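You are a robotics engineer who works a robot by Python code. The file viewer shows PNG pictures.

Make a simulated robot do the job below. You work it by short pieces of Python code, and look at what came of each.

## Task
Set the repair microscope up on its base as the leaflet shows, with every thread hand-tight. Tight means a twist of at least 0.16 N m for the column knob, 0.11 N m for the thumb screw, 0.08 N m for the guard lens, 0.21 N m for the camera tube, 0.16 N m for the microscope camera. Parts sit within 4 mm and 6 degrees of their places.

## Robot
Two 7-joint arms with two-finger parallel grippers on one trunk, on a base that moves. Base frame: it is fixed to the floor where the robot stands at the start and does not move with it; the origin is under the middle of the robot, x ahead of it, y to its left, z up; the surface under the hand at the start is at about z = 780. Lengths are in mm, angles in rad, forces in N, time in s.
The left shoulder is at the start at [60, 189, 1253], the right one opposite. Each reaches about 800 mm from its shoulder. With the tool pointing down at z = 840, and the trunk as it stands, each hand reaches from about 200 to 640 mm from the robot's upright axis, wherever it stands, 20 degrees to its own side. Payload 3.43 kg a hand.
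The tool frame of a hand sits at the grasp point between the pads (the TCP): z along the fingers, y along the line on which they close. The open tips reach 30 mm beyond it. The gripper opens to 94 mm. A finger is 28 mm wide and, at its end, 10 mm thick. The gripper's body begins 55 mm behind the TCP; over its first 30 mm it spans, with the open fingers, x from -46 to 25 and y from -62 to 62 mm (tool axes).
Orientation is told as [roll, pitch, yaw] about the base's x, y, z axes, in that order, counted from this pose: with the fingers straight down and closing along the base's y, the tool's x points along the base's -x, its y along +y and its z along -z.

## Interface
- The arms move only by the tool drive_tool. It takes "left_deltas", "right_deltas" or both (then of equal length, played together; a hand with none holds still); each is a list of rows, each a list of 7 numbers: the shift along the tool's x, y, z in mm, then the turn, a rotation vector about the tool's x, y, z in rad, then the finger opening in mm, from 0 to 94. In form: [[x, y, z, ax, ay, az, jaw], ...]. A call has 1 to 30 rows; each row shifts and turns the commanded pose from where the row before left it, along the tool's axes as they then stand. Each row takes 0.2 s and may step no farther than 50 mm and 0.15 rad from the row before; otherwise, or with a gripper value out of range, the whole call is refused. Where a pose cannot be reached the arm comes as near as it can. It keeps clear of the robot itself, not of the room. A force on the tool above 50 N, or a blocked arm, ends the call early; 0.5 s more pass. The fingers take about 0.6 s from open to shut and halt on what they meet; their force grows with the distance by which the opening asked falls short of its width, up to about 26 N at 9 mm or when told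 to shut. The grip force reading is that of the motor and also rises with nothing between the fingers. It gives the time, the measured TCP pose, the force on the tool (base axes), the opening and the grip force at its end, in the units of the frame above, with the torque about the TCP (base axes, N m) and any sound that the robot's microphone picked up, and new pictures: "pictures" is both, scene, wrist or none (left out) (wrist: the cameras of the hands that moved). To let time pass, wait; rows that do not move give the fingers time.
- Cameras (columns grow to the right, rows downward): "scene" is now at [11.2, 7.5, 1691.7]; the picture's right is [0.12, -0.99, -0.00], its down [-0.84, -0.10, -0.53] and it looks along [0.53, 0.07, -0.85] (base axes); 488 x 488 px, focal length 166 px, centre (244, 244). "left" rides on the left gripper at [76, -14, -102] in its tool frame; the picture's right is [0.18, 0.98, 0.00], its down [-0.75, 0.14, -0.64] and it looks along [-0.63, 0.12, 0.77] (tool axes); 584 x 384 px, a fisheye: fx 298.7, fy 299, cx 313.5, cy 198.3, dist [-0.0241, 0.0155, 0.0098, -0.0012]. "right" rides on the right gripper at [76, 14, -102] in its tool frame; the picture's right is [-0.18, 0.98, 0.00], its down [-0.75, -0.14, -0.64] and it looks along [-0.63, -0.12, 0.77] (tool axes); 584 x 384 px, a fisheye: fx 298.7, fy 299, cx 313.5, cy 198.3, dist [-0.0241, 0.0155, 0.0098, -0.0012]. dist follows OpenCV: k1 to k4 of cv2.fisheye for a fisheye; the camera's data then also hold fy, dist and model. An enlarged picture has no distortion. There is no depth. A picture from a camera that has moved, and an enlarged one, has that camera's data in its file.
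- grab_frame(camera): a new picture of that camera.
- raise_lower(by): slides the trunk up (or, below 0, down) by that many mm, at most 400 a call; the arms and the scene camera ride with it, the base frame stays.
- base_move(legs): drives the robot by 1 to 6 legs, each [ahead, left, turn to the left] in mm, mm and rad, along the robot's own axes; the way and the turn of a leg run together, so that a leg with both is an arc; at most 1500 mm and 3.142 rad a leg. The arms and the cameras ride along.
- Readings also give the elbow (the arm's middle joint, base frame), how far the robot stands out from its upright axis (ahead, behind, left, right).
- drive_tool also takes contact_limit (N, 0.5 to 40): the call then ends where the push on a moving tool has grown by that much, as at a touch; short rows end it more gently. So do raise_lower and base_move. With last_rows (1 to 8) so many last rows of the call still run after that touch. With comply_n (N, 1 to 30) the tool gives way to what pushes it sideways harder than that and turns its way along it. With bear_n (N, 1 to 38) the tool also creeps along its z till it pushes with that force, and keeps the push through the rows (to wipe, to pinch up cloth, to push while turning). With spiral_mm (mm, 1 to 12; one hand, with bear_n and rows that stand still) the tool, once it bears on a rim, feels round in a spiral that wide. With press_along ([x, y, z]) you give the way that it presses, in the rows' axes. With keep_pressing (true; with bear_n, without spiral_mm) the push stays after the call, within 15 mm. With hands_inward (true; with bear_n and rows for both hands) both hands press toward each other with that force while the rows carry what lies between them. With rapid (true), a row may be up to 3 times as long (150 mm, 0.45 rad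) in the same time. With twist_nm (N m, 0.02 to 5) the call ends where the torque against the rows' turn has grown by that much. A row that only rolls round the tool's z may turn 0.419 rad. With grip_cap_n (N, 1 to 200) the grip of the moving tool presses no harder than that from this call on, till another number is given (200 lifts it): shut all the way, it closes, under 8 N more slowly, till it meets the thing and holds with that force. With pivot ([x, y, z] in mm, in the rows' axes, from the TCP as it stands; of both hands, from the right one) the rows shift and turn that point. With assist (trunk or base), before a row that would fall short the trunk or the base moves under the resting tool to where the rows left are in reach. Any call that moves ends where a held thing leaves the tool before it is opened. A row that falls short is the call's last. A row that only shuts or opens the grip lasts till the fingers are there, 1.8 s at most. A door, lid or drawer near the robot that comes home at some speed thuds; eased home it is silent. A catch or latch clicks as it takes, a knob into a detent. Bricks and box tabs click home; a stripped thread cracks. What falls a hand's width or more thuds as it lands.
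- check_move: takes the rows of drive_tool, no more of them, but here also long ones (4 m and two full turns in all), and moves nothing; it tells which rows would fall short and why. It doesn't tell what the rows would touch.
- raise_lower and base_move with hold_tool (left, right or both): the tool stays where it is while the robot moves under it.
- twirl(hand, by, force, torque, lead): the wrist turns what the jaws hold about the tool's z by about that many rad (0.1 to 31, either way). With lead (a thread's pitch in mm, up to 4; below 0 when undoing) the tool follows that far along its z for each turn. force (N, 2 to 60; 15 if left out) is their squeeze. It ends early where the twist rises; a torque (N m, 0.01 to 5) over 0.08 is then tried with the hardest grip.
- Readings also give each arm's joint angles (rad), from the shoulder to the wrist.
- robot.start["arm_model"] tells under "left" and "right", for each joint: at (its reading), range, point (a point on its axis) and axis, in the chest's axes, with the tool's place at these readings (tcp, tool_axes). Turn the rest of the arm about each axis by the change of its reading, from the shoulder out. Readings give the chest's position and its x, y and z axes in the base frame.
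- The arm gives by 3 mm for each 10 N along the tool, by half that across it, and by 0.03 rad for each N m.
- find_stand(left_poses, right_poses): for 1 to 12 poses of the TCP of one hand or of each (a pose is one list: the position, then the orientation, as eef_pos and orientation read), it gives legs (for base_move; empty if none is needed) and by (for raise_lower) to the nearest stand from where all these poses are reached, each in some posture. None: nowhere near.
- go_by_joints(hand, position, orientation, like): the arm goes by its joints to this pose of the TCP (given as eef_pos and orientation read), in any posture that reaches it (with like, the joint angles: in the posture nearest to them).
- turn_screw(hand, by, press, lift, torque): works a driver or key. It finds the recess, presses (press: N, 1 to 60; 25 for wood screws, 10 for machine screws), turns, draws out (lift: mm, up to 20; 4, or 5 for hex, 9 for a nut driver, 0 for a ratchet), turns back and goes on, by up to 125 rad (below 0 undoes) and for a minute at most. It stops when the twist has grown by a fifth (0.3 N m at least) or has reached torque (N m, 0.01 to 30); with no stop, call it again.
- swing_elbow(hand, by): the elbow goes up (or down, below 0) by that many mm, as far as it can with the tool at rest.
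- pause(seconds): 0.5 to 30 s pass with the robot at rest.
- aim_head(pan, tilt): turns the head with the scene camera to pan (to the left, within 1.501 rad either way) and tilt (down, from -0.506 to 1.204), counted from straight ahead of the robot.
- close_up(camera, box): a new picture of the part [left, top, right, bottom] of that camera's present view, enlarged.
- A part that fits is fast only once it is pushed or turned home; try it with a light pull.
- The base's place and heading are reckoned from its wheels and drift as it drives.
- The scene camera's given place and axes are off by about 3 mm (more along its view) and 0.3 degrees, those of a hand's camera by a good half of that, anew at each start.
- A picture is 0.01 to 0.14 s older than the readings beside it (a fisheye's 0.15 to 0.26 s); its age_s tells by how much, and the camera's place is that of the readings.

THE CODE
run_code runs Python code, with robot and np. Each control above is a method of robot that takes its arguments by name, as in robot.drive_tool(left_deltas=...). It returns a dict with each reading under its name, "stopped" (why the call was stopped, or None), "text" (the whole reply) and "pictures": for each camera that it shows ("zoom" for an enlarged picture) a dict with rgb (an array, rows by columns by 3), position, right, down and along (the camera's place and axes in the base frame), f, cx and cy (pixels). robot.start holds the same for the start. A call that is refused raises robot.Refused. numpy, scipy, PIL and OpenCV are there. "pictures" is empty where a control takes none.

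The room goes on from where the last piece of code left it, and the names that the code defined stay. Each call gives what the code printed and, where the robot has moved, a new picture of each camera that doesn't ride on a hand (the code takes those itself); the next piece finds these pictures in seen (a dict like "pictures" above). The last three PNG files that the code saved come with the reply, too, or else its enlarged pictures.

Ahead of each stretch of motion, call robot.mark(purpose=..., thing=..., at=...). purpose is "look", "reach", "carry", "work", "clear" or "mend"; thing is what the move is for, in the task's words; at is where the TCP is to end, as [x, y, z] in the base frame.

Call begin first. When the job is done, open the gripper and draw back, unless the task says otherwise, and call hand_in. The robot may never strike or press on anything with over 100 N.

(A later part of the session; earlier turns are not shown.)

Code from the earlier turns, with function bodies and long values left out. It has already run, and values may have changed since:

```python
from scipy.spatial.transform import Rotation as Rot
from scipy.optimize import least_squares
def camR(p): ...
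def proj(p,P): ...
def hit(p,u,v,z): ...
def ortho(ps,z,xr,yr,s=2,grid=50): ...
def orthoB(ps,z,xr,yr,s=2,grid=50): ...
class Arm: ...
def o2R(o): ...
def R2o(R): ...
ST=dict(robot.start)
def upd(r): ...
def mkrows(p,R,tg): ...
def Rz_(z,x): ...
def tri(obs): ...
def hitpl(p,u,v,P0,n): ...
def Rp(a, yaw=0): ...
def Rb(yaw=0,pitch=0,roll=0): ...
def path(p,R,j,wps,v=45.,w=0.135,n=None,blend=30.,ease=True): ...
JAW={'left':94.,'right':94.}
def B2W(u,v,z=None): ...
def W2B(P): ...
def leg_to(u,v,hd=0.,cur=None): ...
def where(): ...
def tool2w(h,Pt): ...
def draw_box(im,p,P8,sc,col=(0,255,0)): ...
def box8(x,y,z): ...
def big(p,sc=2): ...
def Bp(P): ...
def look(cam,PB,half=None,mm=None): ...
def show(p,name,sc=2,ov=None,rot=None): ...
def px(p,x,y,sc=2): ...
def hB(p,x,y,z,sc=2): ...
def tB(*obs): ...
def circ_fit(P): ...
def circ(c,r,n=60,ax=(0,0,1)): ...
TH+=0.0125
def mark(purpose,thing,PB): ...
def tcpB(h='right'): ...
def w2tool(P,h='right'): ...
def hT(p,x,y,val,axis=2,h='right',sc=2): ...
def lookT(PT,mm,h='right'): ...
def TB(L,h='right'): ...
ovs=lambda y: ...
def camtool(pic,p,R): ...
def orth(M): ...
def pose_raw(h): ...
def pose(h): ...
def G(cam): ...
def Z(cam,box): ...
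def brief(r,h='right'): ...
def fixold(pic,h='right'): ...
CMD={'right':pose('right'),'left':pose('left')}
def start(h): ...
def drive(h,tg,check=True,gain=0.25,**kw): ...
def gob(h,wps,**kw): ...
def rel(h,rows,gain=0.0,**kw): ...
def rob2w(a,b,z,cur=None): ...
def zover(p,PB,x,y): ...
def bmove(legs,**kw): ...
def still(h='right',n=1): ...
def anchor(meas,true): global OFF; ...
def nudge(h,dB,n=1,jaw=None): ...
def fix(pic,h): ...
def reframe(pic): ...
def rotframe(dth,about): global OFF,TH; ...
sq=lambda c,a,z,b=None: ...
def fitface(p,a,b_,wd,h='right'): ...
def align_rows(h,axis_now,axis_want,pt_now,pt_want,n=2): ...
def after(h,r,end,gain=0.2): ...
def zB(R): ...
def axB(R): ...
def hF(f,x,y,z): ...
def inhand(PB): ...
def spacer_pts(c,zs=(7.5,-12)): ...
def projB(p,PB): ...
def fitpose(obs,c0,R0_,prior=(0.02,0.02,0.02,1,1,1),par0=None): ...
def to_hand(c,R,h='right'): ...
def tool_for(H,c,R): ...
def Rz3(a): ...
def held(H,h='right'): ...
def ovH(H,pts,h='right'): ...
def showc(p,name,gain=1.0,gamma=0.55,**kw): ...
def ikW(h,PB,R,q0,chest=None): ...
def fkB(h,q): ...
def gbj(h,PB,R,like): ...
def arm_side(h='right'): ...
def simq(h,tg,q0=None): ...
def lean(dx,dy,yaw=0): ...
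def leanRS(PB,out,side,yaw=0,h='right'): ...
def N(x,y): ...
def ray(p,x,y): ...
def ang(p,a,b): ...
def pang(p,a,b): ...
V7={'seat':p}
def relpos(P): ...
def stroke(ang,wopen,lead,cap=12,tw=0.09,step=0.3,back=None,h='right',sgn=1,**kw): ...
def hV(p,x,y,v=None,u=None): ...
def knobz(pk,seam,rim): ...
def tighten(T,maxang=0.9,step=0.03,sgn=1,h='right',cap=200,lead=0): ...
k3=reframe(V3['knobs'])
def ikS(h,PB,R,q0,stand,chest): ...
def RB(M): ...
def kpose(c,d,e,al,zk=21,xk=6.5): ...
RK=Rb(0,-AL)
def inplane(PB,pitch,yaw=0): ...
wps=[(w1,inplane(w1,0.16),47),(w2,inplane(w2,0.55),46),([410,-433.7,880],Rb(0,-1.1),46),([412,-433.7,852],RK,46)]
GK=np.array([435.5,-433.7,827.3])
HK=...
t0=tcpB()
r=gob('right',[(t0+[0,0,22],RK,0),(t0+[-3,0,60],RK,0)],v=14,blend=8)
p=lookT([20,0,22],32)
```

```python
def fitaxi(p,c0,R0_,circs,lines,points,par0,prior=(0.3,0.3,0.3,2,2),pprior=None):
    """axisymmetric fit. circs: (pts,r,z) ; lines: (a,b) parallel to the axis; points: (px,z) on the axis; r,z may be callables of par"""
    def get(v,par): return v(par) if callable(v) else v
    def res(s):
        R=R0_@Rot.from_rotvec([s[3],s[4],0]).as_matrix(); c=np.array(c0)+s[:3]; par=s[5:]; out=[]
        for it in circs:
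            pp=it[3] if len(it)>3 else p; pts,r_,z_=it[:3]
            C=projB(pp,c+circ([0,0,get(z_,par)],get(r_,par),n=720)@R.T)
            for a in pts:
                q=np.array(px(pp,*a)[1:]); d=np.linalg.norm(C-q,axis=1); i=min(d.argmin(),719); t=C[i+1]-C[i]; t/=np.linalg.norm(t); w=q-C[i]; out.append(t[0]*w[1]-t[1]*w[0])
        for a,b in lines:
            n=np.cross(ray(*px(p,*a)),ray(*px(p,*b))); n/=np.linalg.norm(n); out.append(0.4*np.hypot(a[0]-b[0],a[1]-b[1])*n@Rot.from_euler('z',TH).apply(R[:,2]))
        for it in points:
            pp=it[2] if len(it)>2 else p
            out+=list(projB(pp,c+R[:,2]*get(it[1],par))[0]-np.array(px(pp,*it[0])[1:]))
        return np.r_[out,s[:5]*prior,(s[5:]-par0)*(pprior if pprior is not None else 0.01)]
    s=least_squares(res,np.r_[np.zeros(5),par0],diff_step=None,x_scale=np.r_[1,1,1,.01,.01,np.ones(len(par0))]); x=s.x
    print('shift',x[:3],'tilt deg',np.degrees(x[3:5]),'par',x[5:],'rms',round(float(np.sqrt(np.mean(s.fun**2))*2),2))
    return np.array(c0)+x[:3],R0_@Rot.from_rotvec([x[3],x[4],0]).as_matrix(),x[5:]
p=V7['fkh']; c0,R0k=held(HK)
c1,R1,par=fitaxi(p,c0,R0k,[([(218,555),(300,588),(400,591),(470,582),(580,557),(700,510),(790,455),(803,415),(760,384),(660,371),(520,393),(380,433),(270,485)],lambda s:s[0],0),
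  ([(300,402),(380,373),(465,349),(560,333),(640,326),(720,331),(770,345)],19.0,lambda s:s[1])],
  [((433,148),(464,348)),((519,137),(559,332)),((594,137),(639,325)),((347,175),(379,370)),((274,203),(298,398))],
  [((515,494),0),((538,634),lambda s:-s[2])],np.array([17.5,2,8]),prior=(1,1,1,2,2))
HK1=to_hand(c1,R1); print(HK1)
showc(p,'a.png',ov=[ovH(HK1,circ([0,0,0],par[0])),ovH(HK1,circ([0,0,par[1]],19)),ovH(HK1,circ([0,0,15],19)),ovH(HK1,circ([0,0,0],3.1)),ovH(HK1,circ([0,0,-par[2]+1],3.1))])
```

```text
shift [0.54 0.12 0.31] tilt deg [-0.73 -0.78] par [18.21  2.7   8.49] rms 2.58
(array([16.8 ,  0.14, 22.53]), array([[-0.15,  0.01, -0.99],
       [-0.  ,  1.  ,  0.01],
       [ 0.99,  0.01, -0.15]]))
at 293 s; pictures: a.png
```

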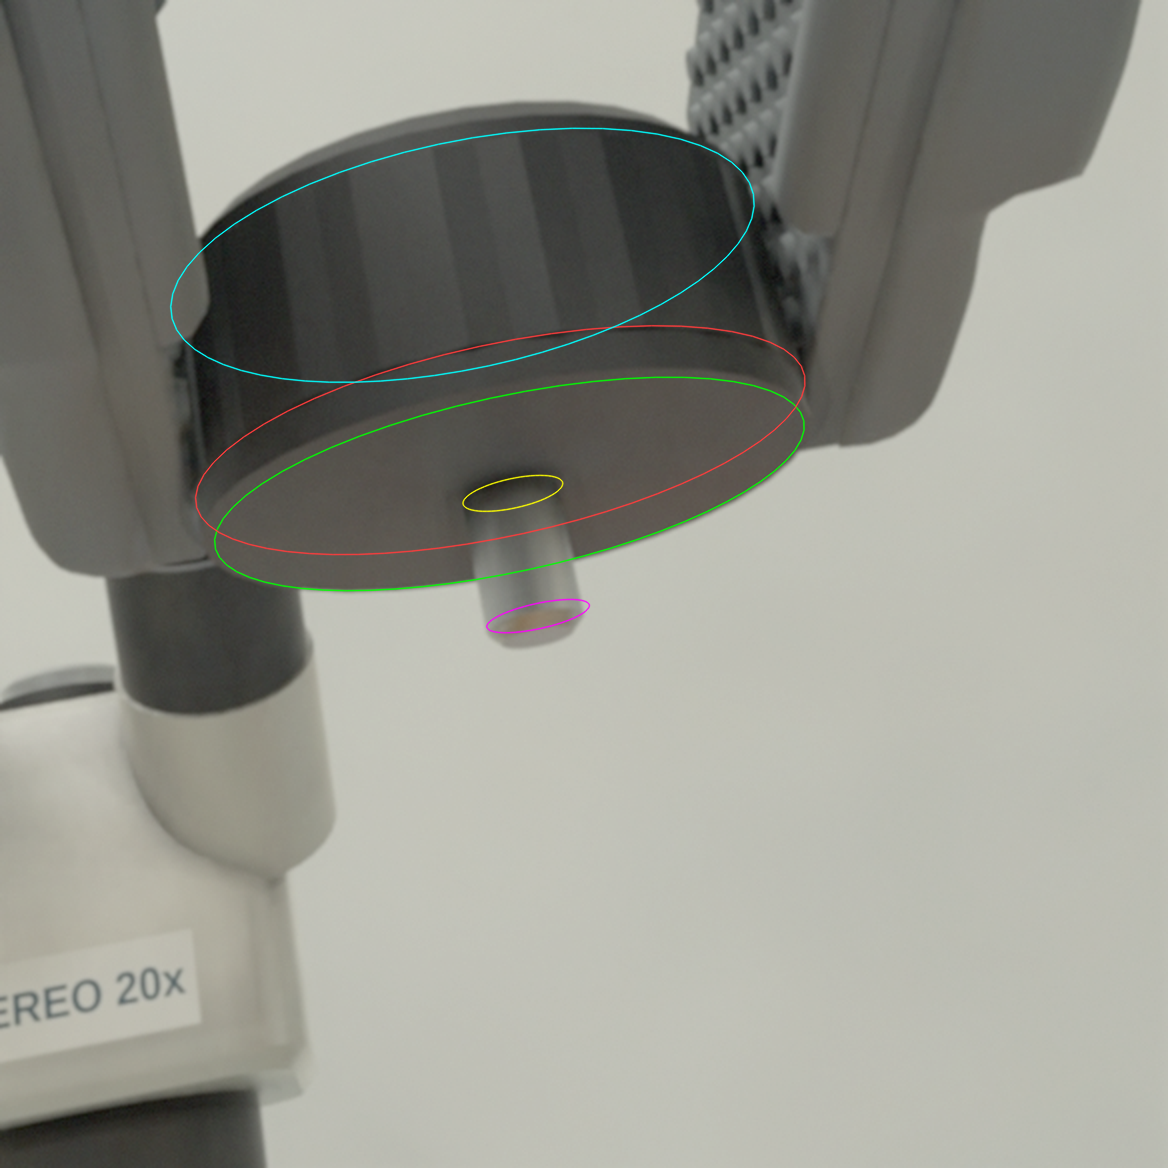

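```python
RKL=np.array([[0,-1,0],[0,0,1],[-1,0,0.]])   # knob x->down, z->+v
print(np.linalg.det(RKL))
Pt,Rt=tool_for(HK1,[836,-640,1012],RKL); print(Pt,zB(Rt),axB(Rt)[:,0])
fin,hd=relpos([Pt[0]-456,Pt[1]+156,Pt[2]]); Rfin=Rot.from_euler('z',hd).as_matrix()@Rt; print(fin,hd)
w1=[430,-470,950]; w2=[418,-560,1010]; w3=[405,-610,1035]
wps=[(w1,inplane(w1,0.85,0.25),0),(w2,inplane(w2,0.3,0.9),0),(w3,inplane(w3,0.05,1.35),0),(fin,Rfin,0)]
p_,R_=CMD['right']; tg=path(p_,R_,0,[(Bp(a[0]),a[1],a[2]) for a in wps],blend=20); print(simq('right',tg))
print(robot.check_move(right_deltas=mkrows(p_,R_,tg))['text'])
```

```text
1.0
[ 836.43 -619.97 1031.71] [-0.01 -0.15 -0.99] [-0.01 -0.99  0.15]
[ 402.65 -617.84 1031.71] 0.002114088381048984
[[ 0.55  1.52  1.27  0.5  -0.53 -1.51 -0.12  0.  ]
 [ 0.53  1.34  1.37  0.61 -0.47 -1.43 -0.2   0.04]
 [ 0.51  1.17  1.45  0.71 -0.39 -1.34 -0.28  0.03]
 [ 0.47  1.01  1.5   0.81 -0.3  -1.24 -0.35  0.03]
 [ 0.42  0.87  1.52  0.91 -0.2  -1.13 -0.44  0.02]
 [ 0.38  0.74  1.53  1.   -0.07 -1.02 -0.54  0.02]
 [ 0.38  0.65  1.51  1.07 -0.04 -0.9  -0.64  0.02]
 [ 0.45  0.57  1.47  1.13 -0.12 -0.76 -0.73  0.03]
 [ 0.49  0.52  1.42  1.18 -0.18 -0.62 -0.81  0.02]
 [ 0.53  0.48  1.37  1.21 -0.23 -0.47 -0.89  0.01]
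 [ 0.55  0.46  1.31  1.22 -0.28 -0.33 -0.96  0.01]
 [ 0.57  0.44  1.26  1.22 -0.32 -0.18 -1.03  0.01]
 [ 0.57  0.44  1.21  1.2  -0.35 -0.04 -1.1   0.01]
 [ 0.61  0.63  0.82  1.46 -0.52 -0.03 -1.08  0.02]
 [ 0.64  0.97  0.16  1.85 -0.74 -0.03 -1.    0.1 ]
 [ 0.67  1.15 -0.22  1.99 -2.84 -0.09  0.96  1.5 ]
 [ 0.71  1.06 -0.04  1.87 -2.84 -0.17  0.81 12.59]
 [ 0.72  1.06 -0.04  1.9  -2.84 -0.11  0.68 22.77]
 [ 0.72  1.06 -0.04  1.93 -2.84 -0.05  0.6  29.31]
 [ 0.72  1.06 -0.04  1.95 -2.84 -0.01  0.55 32.08]]
right hand would fall short: row 16, 17 (row 16: the arm can't take that pose from this posture; short by 13.0 mm and 0.105 rad; another posture of the arm reaches the last pose; with assist the robot looks for a place from which the rows are in reach)
at 293 s; pictures: scene
```

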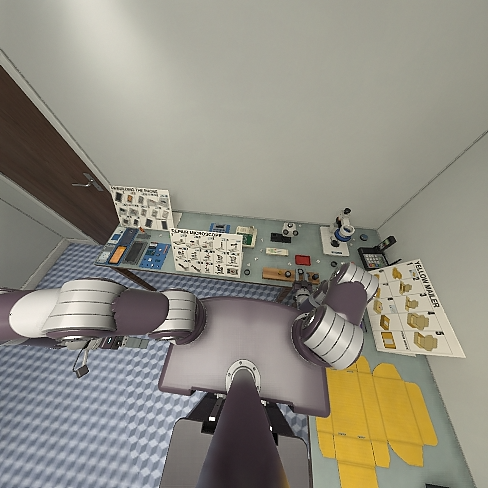

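```python
def planeAx(PB):
    x,y,h=ST['robot x, y, heading']; sh=W2B(np.array([x,y,0]))+Rot.from_euler('z',h-TH).apply([58,-188,0])
    d=np.array(PB[:2])-sh[:2]; d/=np.linalg.norm(d); return d,np.array([-d[1],d[0]])
def decomp(PB,R):
    "-> in-plane lean, out-of-plane lean (to the left), yaw"
    z=zB(R); t=np.arccos(np.clip(-z[2],-1,1)); h_=z[:2]/max(np.linalg.norm(z[:2]),1e-9)*t; d,n=planeAx(PB)
    L=lean(h_[0],h_[1],0); D=L.T@R; return h_@d,h_@n,-np.arctan2(D[1,0],D[0,0])
def compose(PB,a,b,yaw):
    d,n=planeAx(PB); h_=a*d+b*n; return lean(h_[0],h_[1],yaw)
def planepath(wps,jaw,cross=(0.65,0.12),yaw_end=None,w=0.13,v=45,n=None,h='right'):
    "positions through wps (last one carries the final R); the lean has no sideways part while the in-plane lean is inside cross"
    p0,R0_=CMD[h]; P0=W2B(p0); a0,b0,y0=decomp(P0,R0_); Pe,Re=wps[-1]; a1,b1,y1=decomp(Pe,Re)
    if yaw_end is not None: y1+=2*np.pi*round((yaw_end-y1)/(2*np.pi))
    pts=[P0]+[np.array(x,float) for x in wps[:-1]]+[np.array(Pe,float)]
    dense=path(pts[0],np.eye(3),0,[(x,np.eye(3),0) for x in pts[1:]],n=400,ease=False,blend=40); Pd=np.array([pts[0]]+[d[0] for d in dense]); s=np.linspace(0,1,401)
    hi,lo=cross
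    if a0>a1: keys=[(a0,b0),(min(hi,a0),0),(min(lo,a1),0),(a1,b1)]
    else: keys=[(a0,b0),(min(lo,a0),0),(min(hi,a1),0),(a1,b1)]
    keys=np.array(keys); L=np.r_[0,np.cumsum(np.linalg.norm(np.diff(keys,axis=0),axis=1)+1e-6)]; L/=L[-1]
    Rs=[compose(P_,np.interp(t,L,keys[:,0]),np.interp(t,L,keys[:,1]),y0+(y1-y0)*t) for P_,t in zip(Pd,s)]
    c=np.r_[0,np.cumsum([max(np.linalg.norm(Pd[i+1]-Pd[i])/v,np.linalg.norm(Rot.from_matrix(Rs[i].T@Rs[i+1]).as_rotvec())/w) for i in range(400)])]
    n=n or int(np.ceil(c[-1]+1.5)); wt=np.ones(n); wt[0]=.5; wt[-1]=.35; wt[-2]=.75; ts=np.cumsum(wt)/wt.sum()*c[-1]
    idx=[int(np.abs(c-t).argmin()) for t in ts]; idx[-1]=400
    return [(Bp(Pd[i]),Rs[i],JAW[h]+(jaw-JAW[h])*(k+1)/n) for k,i in enumerate(idx)]
tg=planepath([[428,-470,960],(fin,Rfin)],0)
print(simq('right',tg)); print(robot.check_move(right_deltas=mkrows(*CMD['right'],tg))['text'])
```

```text
[[ 0.55  1.54  1.27  0.49 -0.53 -1.53 -0.13  0.  ]
 [ 0.54  1.39  1.36  0.57 -0.49 -1.47 -0.24  0.02]
 [ 0.53  1.23  1.44  0.65 -0.44 -1.41 -0.35  0.02]
 [ 0.52  1.09  1.5   0.74 -0.4  -1.33 -0.45  0.02]
 [ 0.51  0.95  1.54  0.82 -0.35 -1.25 -0.56  0.02]
 [ 0.5   0.82  1.56  0.9  -0.3  -1.17 -0.66  0.01]
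 [ 0.49  0.71  1.57  0.98 -0.25 -1.07 -0.77  0.01]
 [ 0.48  0.62  1.57  1.05 -0.2  -0.97 -0.88  0.01]
 [ 0.48  0.55  1.55  1.1  -0.15 -0.86 -1.01  0.01]
 [ 0.48  0.49  1.52  1.14 -0.09 -0.75 -1.14  0.01]
 [ 0.48  0.45  1.48  1.17 -0.03 -0.64 -1.28  0.02]
 [ 0.5   0.42  1.43  1.2  -0.   -0.5  -1.42  0.02]
 [ 0.53  0.41  1.37  1.21 -0.   -0.36 -1.54  0.03]
 [ 0.57  0.41  1.31  1.21 -0.   -0.21 -1.66  0.04]
 [ 0.6   0.43  1.25  1.18 -0.03 -0.05 -1.76  0.14]
 [ 0.62  0.5   1.1   1.23 -0.01  0.07 -1.89  0.2 ]
 [ 0.66  0.55  1.01  1.2   0.    0.23 -2.03  0.16]
 [ 0.67  0.59  0.96  1.16 -0.08  0.34 -2.06  0.03]
 [ 0.66  0.59  0.95  1.15 -0.26  0.38 -1.95  0.01]
 [ 0.65  0.59  0.95  1.13 -0.33  0.4  -1.91  0.  ]]
every row is in reach
at 293 s; pictures: scene
```

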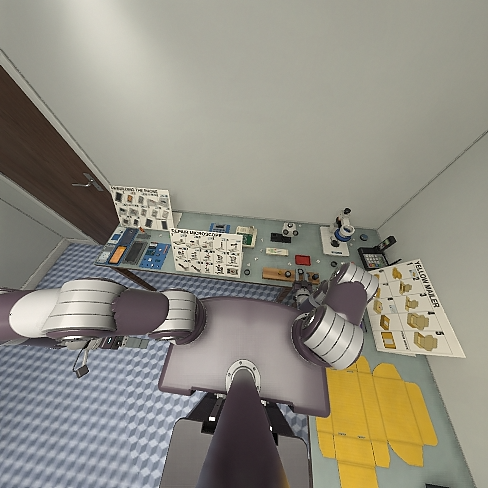

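```python
r=drive('right',tg); brief(r)
if not r['stopped']:
    r=bmove([leg_to(456,-156)]); print(held(HK1))
    p=G('right'); show(p,'a.png')
    p=look('right',[848,-690,985],mm=55); V7['fkL']=p
    showc(p,'b.png',gamma=0.7,ov=[sq((848,-715),25,991.3),sq((848,-715),25,951.3),circ([848,-690,970.8],3.6,ax=(0,1,0)),ovH(HK1,circ([0,0,0],18.2)),ovH(HK1,circ([0,0,-7.5],3))])
```

```text
t=298.3 right B=[ 402.27 -618.8  1030.2 ] eul=[ 0.29  8.65 89.45] F=[-0.2  -0.56 -0.1 ] T=[0.   0.   0.02] w=36.6 g=25.8 q=[ 0.65  0.58  0.97  1.13 -0.32  0.4  -1.92] chest=1357.4 stopped=None
    stops so far : 1
t 301.2 stopped None robot at [ 471.03 -161.93] heading 0.87
(array([ 854.01, -636.04, 1012.94]), array([[ 0.  , -1.  , -0.01],
       [-0.  , -0.01,  1.  ],
       [-1.  , -0.  , -0.  ]]))
at 301 s; pictures: scene, a.png, b.png
```

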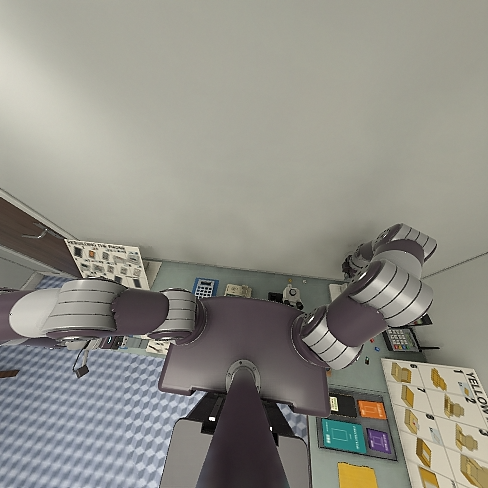

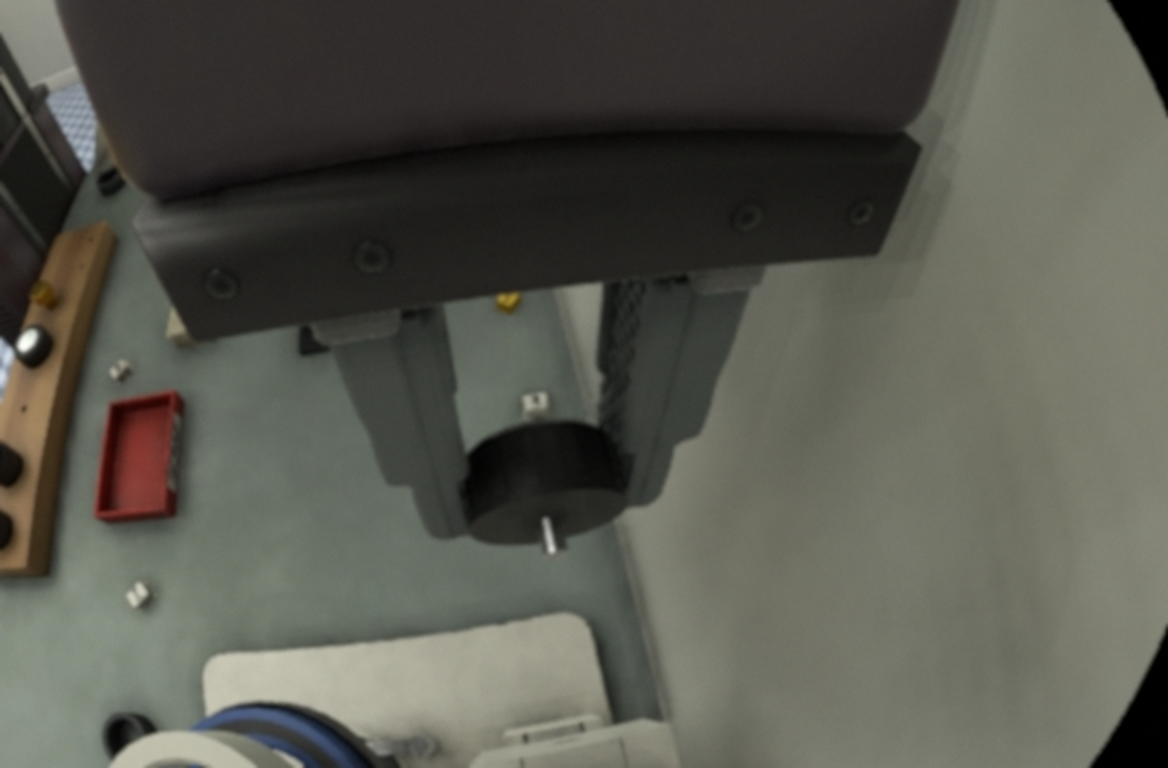

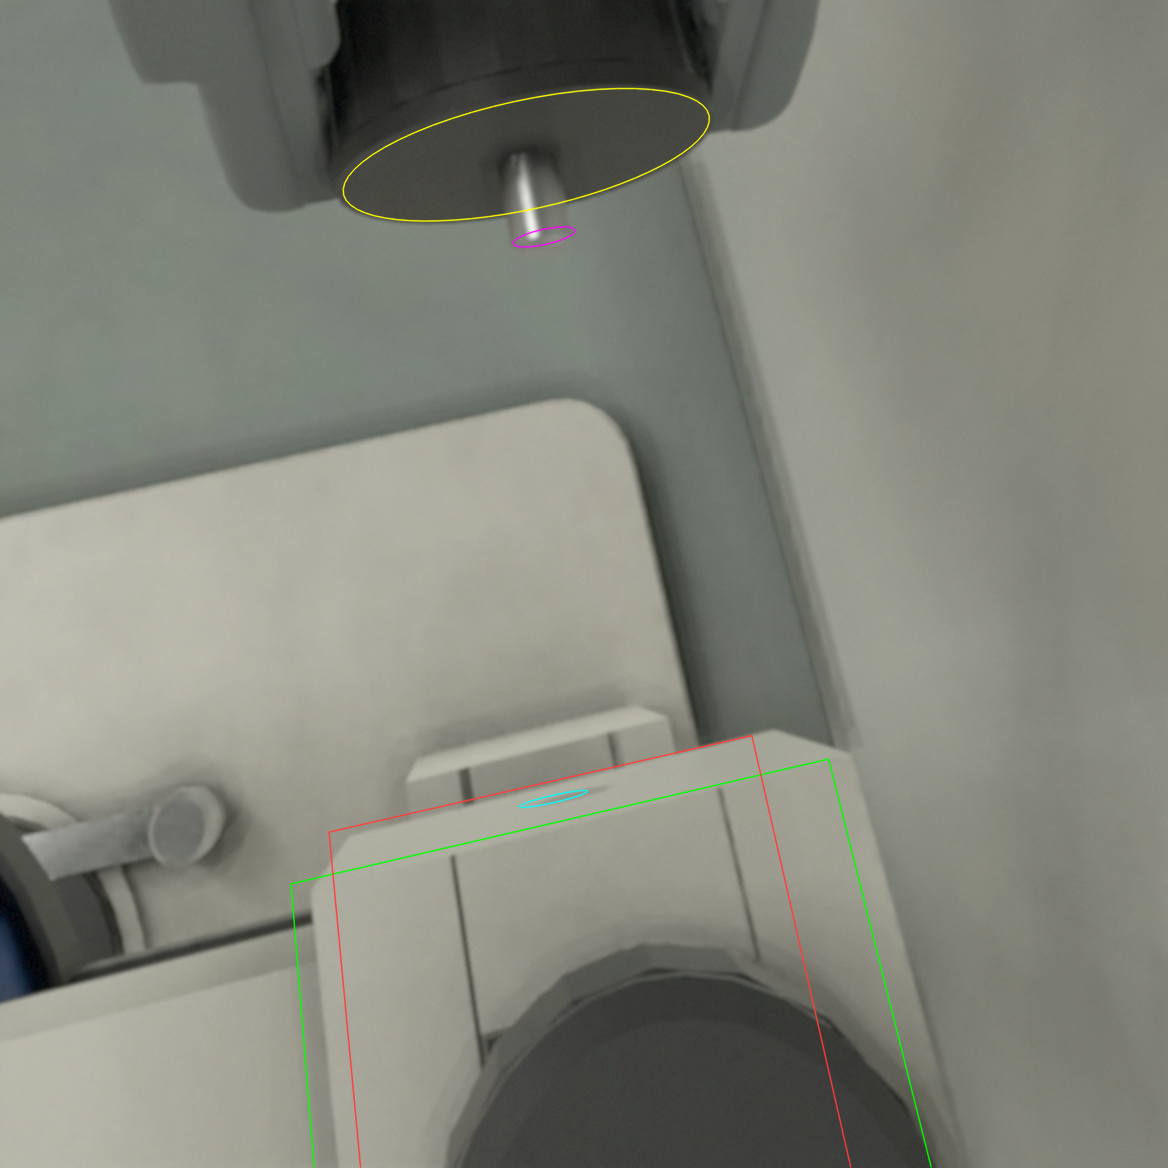

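```python
p=V7['fkL']
P_=np.array([hB(p,*a,991.3) for a in [(312,887),(453,856),(719,789),(850,752)]]+[hB(p,*a,951.3) for a in [(350,836),(776,730)]]); print(P_)
cu=P_[:4,0].mean(); cv=P_[:4,1].mean()-25; dth=np.polyfit(P_[:4,0],P_[:4,1],1)[0]; print(cu,cv,np.degrees(dth))
print('base edge',hB(p,0,518,798),hB(p,540,402,798))
anchor((cu,cv),(848,-715))
Pt,Rt=tool_for(HK1,[848,-690+13.5,970.8],RKL)
Pm,_=tool_for(HK1,[848,-690+30,975],RKL)
r=gob('right',[(Pm,Rt,0),(Pt,Rt,0)],v=18,blend=12)
p=look('right',[848,-686,975],mm=32); V7['fkL2']=p
showc(p,'b.png',gamma=0.7,ov=[sq((848,-715),25,991.3),sq((848,-715),25,951.3),circ([848,-690,970.8],3.6,ax=(0,1,0)),ovH(HK1,circ([0,0,0],18.2)),ovH(HK1,circ([0,0,-7.5],3))])
print(held(HK1))
```

```text
[[ 824.8  -690.56  991.3 ]
 [ 837.46 -690.69  991.3 ]
 [ 862.33 -690.33  991.3 ]
 [ 875.14 -689.85  991.3 ]
 [ 825.3  -690.79  951.3 ]
 [ 875.98 -690.    951.3 ]]
849.9332404677566 -715.3569249605939 0.8181405259315354
base edge [ 742.95 -631.81  798.  ] [ 866.72 -629.66  798.  ]
OFF [11.82 14.29]
t=302.6 right B=[ 851.51 -657.44  988.6 ] eul=[ 0.29  8.65 89.67] F=[0.89 0.11 0.2 ] T=[ 0.04 -0.04  0.03] w=36.6 g=26.0 q=[ 0.74  0.8   0.88  0.98 -0.3   0.4  -2.01] chest=1357.4 stopped=None
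    stops so far : 1
(array([ 849.76, -676.8 ,  969.82]), array([[-0., -1., -0.],
       [ 0., -0.,  1.],
       [-1.,  0.,  0.]]))
at 303 s; pictures: scene, b.png
```

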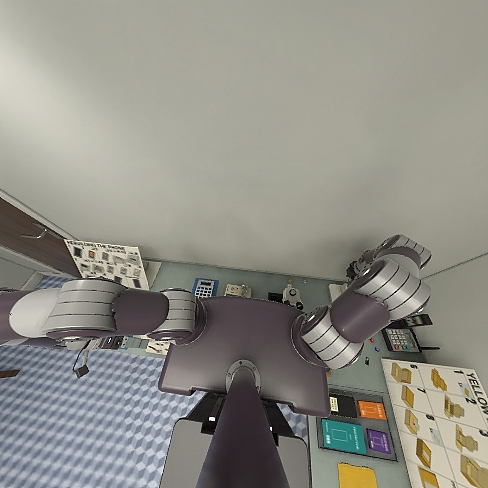

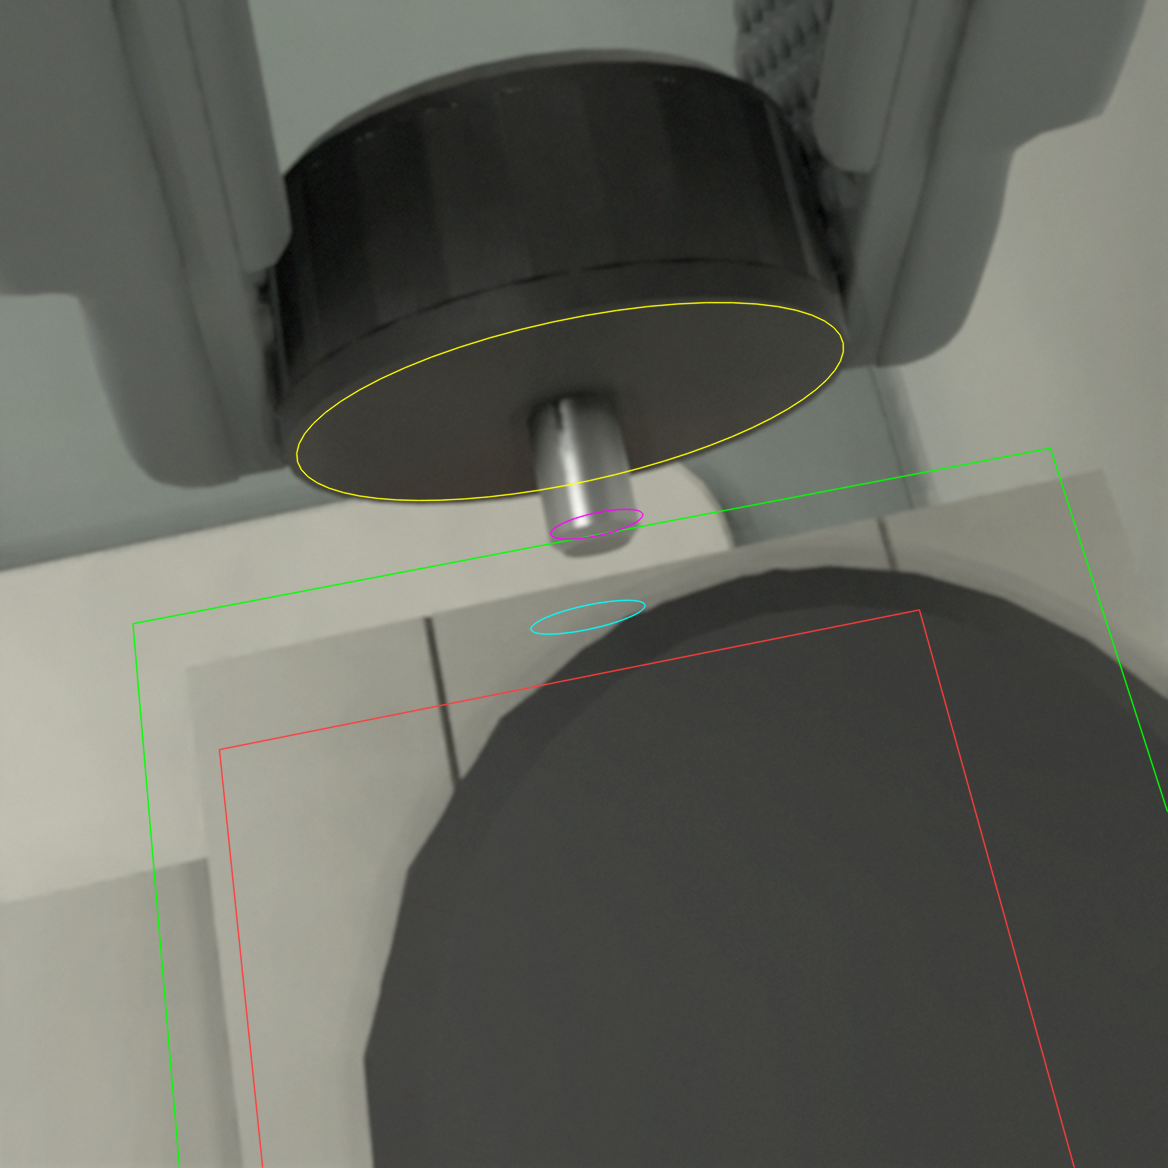

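```python
p=V7['fkL2']
for z in (990,991.3,992.5):
    P_=np.array([hB(p,*a,z) for a in [(187,668),(428,618),(879,519),(1103,470)]]); print(z,P_[:,:2].mean(0),np.linalg.norm(P_[0]-P_[3]),np.linalg.norm(P_[1]-P_[2]),np.degrees(np.polyfit(P_[:,0],P_[:,1],1)[0]))
c,R_=held(HK1); print('pin tip',c-8.4*R_[:,2],R_[:,2])
print(hV(p,591,538,v=(c-8.4*R_[:,2])[1]), hB(p,591,538,c[2]))
print(tcpB(),W2B(CMD['right'][0]))
```

```text
990 [ 850.6  -691.94] 50.52915602256082 24.899487106318073 1.211739372555331
991.3 [ 850.44 -692.22] 49.944290925147975 24.61128041342472 1.2117393725551624
992.5 [ 850.3  -692.48] 49.40441545061348 24.34524346613851 1.2117393725552936
pin tip [ 849.78 -685.2   969.81] [-0.  1.  0.]
[ 849.18 -685.2   970.39] [ 849.24 -685.07  969.82]
[ 850.16 -656.82  989.57] [ 849.21 -656.63  990.09]
at 303 s; pictures: none, as the robot has not moved
```

```python
mark('work','focus knob',[849,-672,990])
ax=np.array([-np.sin(0.018),np.cos(0.018),0])
rows=align_rows('right',R_[:,2],ax,[849.4,-685.1,970.0],np.array([850.45,-692.2,970.2])+ax*3,n=2)
dT=-HK1[1][:,2]
rows+=[list(dT*2)+[0,0,0,0]]*7
r=rel('right',rows,contact_limit=4)
print(held(HK1)[0])
p=look('right',[848,-686,975],mm=32); showc(p,'b.png',gamma=0.7,ov=[sq((850.45,-717.2),25,991.3),ovH(HK1,circ([0,0,0],18.2))])
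```

```text
t=304.1 right B=[ 851.61 -661.62  988.  ] eul=[ 0.46  8.54 90.02] F=[-1.    1.95 -0.8 ] T=[0.05 0.07 0.01] w=36.6 g=26.1 q=[ 0.75  0.81  0.86  0.98 -0.29  0.41 -2.04] chest=1357.4 stopped=stopped in row 5 (right hand): the force on the tool changed by as much as was asked; the commanded pose now lies on the row's line, as far along as the tool got
    stops so far : 1
[ 851.38 -681.51  968.48]
at 304 s; pictures: scene, b.png
```

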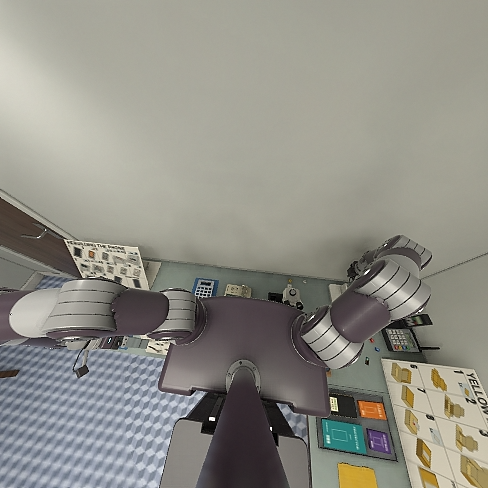

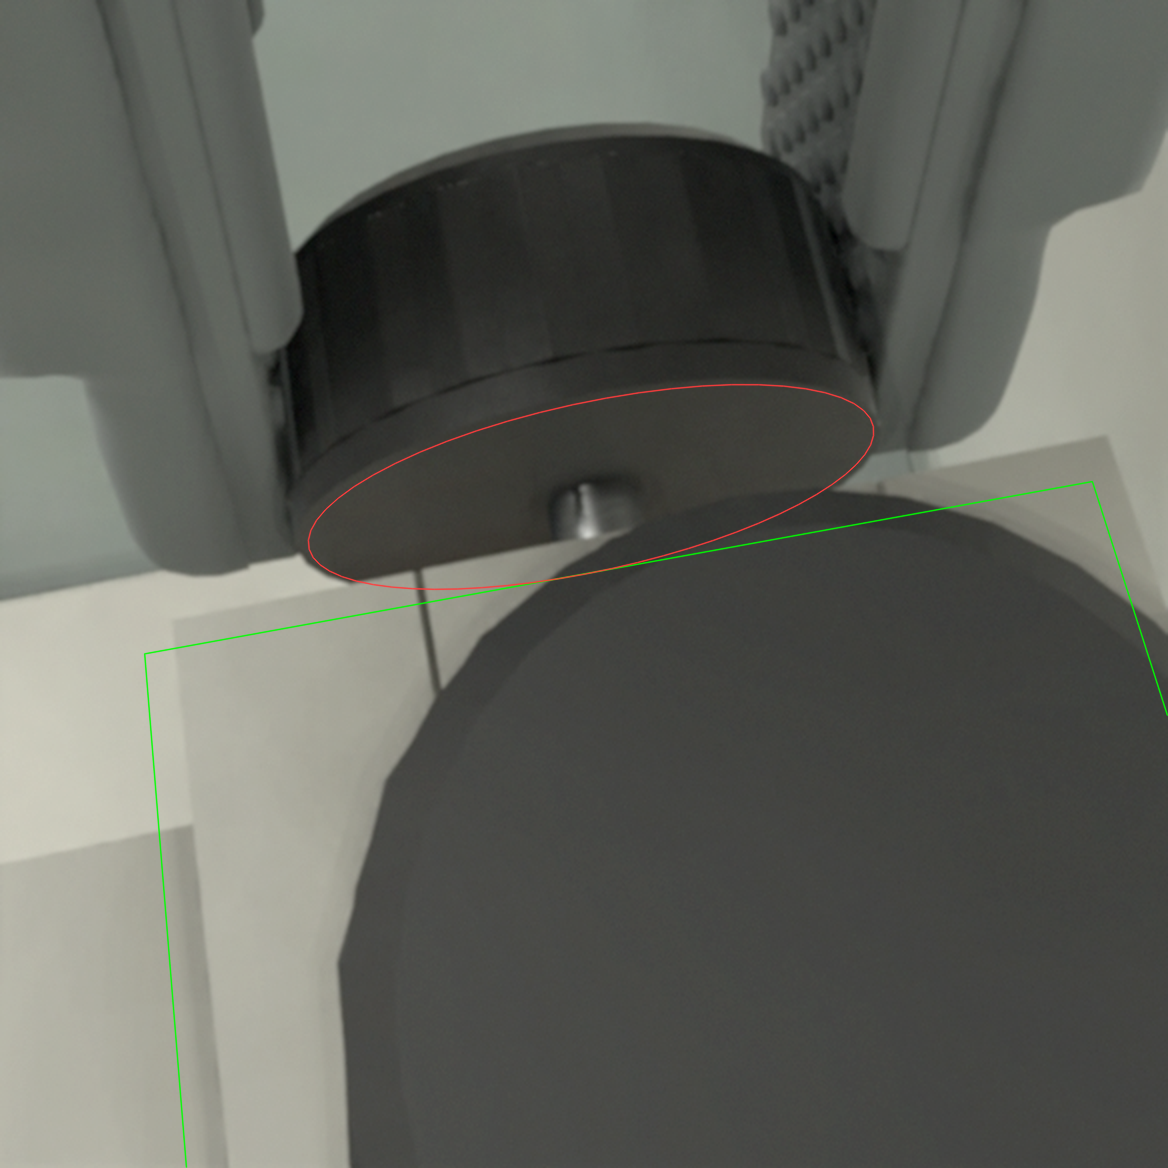

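```python
V7['fkL3']=p
for z in (989,990,991.3,992.5):
    P_=np.array([hB(p,*a,z) for a in [(173,621),(419,571),(880,483),(1108,436)]]); print(z,P_[:,:2].mean(0),np.linalg.norm(P_[0]-P_[3]),np.linalg.norm(P_[1]-P_[2]),np.degrees(np.polyfit(P_[:,0],P_[:,1],1)[0]))
c,R_=held(HK1); print('pin tip',c-8.4*R_[:,2],R_[:,2])
try:
    l=look('left',[848,-688,971],half=24); showc(l,'a.png')
except Exception as e: print(e)
s=look('scene',[848,-688,971],half=24); showc(s,'b.png')
```

```text
989 [ 852.27 -689.76] 51.11904401783702 25.176781260521935 0.9176700670178639
990 [ 852.15 -690.04] 50.66252569370555 24.951940162475296 0.9176700670179904
991.3 [ 852.  -690.4] 50.06905187233517 24.659646735014494 0.9176700670178991
992.5 [ 851.86 -690.73] 49.52122988337746 24.38983741735818 0.9176700670180802
pin tip [ 851.45 -689.91  968.46] [-0.01  1.    0.  ]
at 304 s; pictures: a.png, b.png
```

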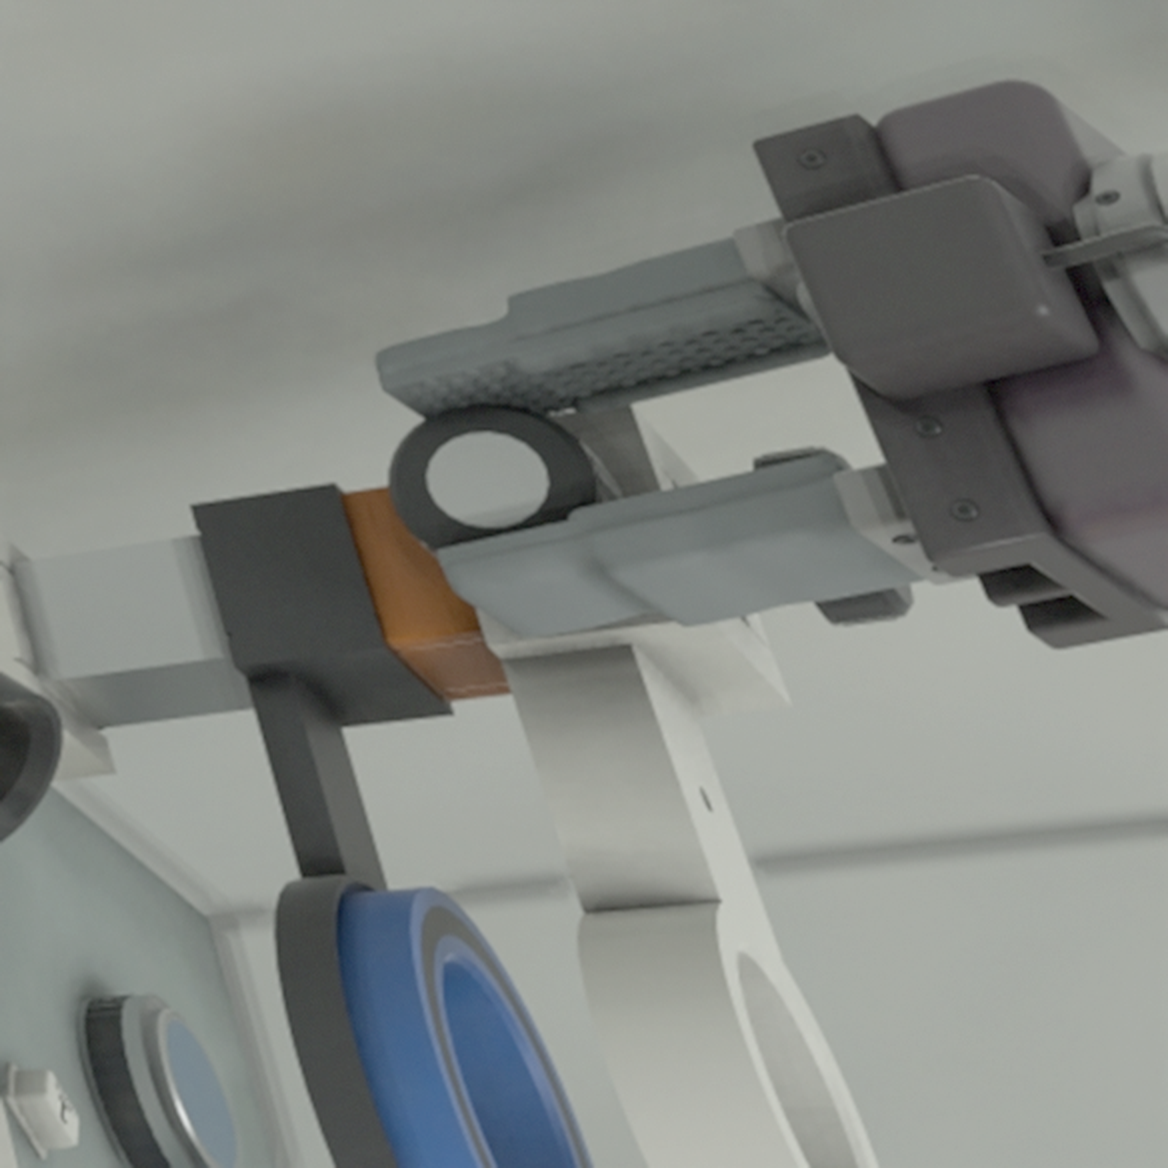

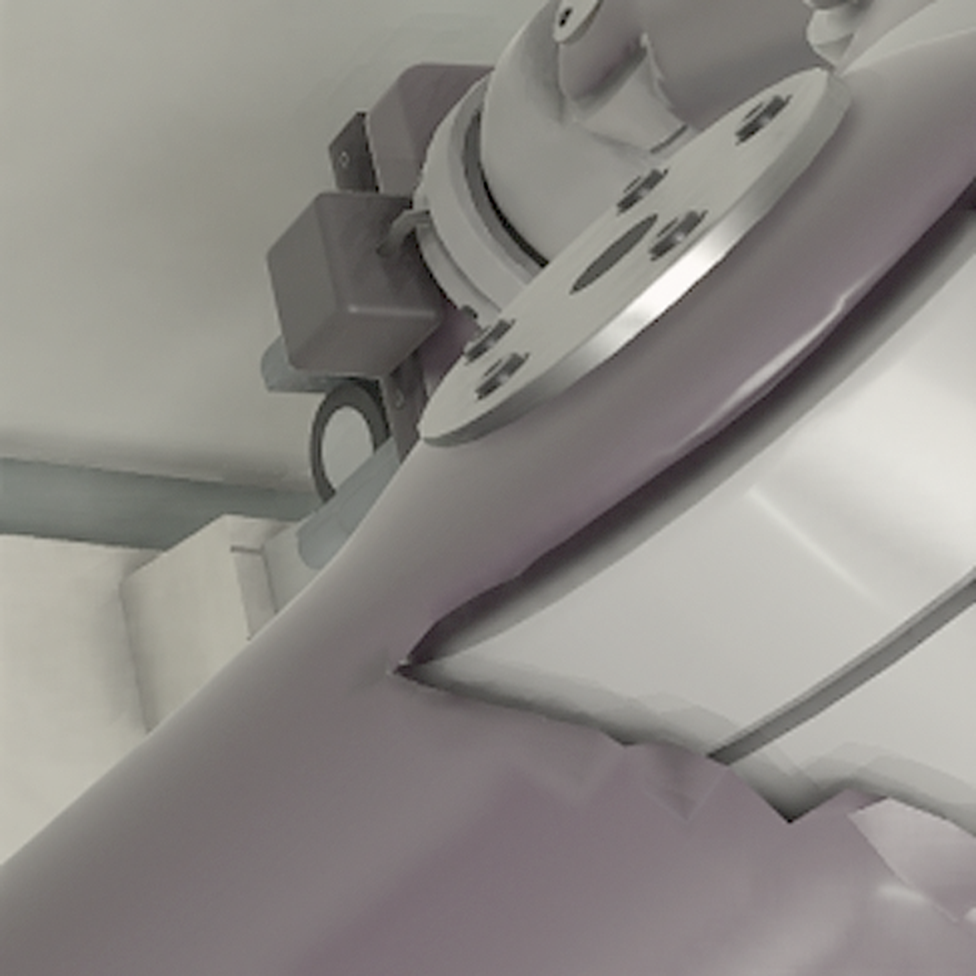

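```python
a=hV(l,632,403,v=-690); b_=hV(l,488,480,v=-690+8.2+18); print('block far top corner',a,'grey centre',b_)
print('bar top',hV(l,635,646,v=-697.2),'bar bottom',hV(l,504,658,v=-697.2),'ring junction',hV(l,719,903,v=-697.2),hV(l,585,911,v=-697.2))
print('sleeve',hV(l,335,485,v=-695),hV(l,192,506,v=-695),hV(l,386,643,v=-695),hV(l,238,668,v=-695))
print('right near top corner',hV(l,791,702,v=-740))
```

```text
block far top corner [ 877.96 -690.    996.43] grey centre [ 852.68 -663.8   971.12]
bar top [ 826.98 -697.2   979.99] bar bottom [ 828.3  -697.2   956.14] ring junction [ 770.94 -697.2   978.43] [ 772.01 -697.2   955.29]
sleeve [ 873.09 -695.    935.78] [ 873.81 -695.    906.31] [ 834.38 -695.    935.88] [ 833.46 -695.    906.05]
right near top corner [ 829.56 -740.    995.65]
at 304 s; pictures: none, as the robot has not moved
```

```python
c,R_=held(HK1); dv=-690+8.2-c[1]
for nm,pt,uv in (('near tip',[-14,18.3,30],(437,548)),('near tip outer',[14,28.3,29],(520,636)),('far tip',[-14,-18.3,30],(384,390))):
    T_=TB([pt])[0]; m=hV(l,*uv,v=T_[1]+dv); print(nm,T_,m,m-T_)
g_=c+18*R_[:,2]; print('grey',g_,b_-g_)
print('block',np.array([877.96,0,996.3])-[877,0,991.4])
showc(l,'a.png',ov=[circ(c+18*R_[:,2]+[1,dv,4.9],11,ax=R_[:,2]),circ(c+15.5*R_[:,2]+[1,dv,4.9],19,ax=R_[:,2]),sq((853,-715),25,996.3),sq((853,-715),25,956.3),TB([[-14,18.3,30],[14,18.3,30],[14,28.3,30],[-14,28.3,30],[-14,18.3,30]])+[1,dv,4.9]])
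```

```text
near tip [ 833.18 -652.14  956.62] [ 833.7  -652.43  960.36] [ 0.53 -0.29  3.74]
near tip outer [ 823.17 -679.66  961.86] [ 824.7  -679.96  963.94] [ 1.53 -0.29  2.07]
far tip [ 869.78 -652.19  956.36] [ 871.57 -652.48  960.32] [ 1.8  -0.29  3.96]
grey [ 851.21 -663.51  968.53] [ 1.46 -0.29  2.6 ]
block [0.96 0.   4.9 ]
at 304 s; pictures: a.png
```

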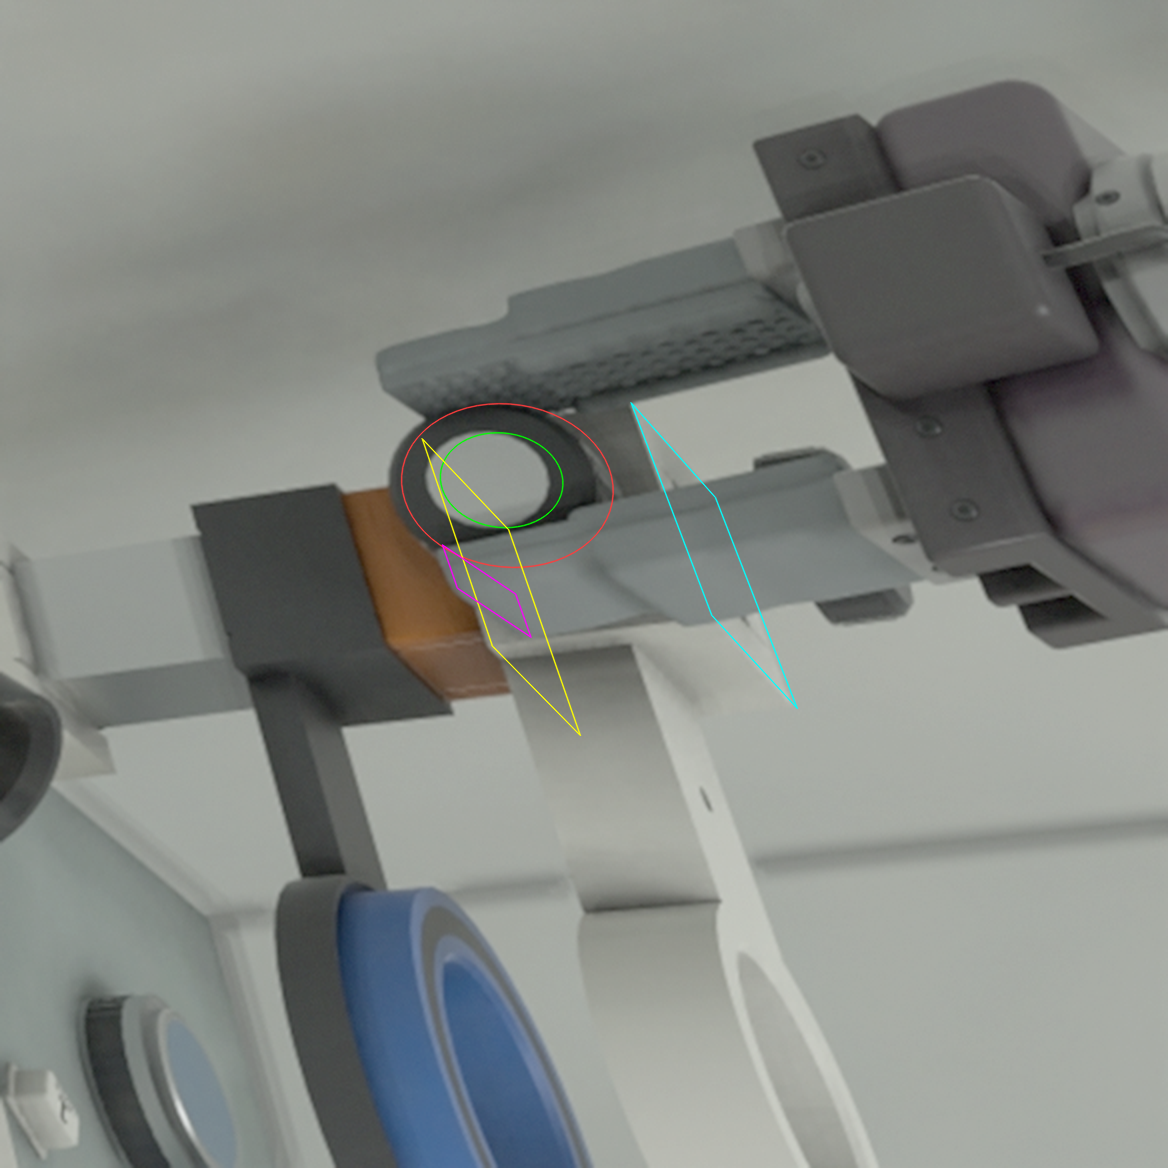

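```python
mark('mend','focus knob',[849,-672,993])
rows=nudge('right',[0.3,1.8,1.5])+nudge('right',[0.3,0,2.8])+[list(dT*1.5)+[0,0,0,0]]*8
r=rel('right',rows,contact_limit=4)
print(held(HK1)[0])
l=look('left',[848,-688,971],half=24); c,R_=held(HK1)
showc(l,'a.png',ov=[sq((853,-715),25,996.3),sq((853,-715),25,956.3),circ([853,-690+18,975.5],11,ax=(0,1,0)),circ([853,-690+18+8,975.5],11,ax=(0,1,0))])
p=look('right',[848,-686,975],mm=32); showc(p,'b.png',gamma=0.7,ov=[sq((852,-715.4),25,991.3),ovH(HK1,circ([0,0,0],18.2))])
```

```text
t=305.9 right B=[ 851.26 -662.87  991.8 ] eul=[ 0.46  8.25 90.08] F=[ 0.03 -0.22 -3.2 ] T=[ 0.04  0.02 -0.01] w=36.6 g=26.3 q=[ 0.75  0.81  0.85  0.98 -0.28  0.42 -2.05] chest=1357.4 stopped=stopped in row 7 (right hand): the force on the tool changed by as much as was asked; the commanded pose now lies on the row's line, as far along as the tool got
    stops so far : 1
[ 851.29 -682.95  972.1 ]
at 306 s; pictures: scene, a.png, b.png
```

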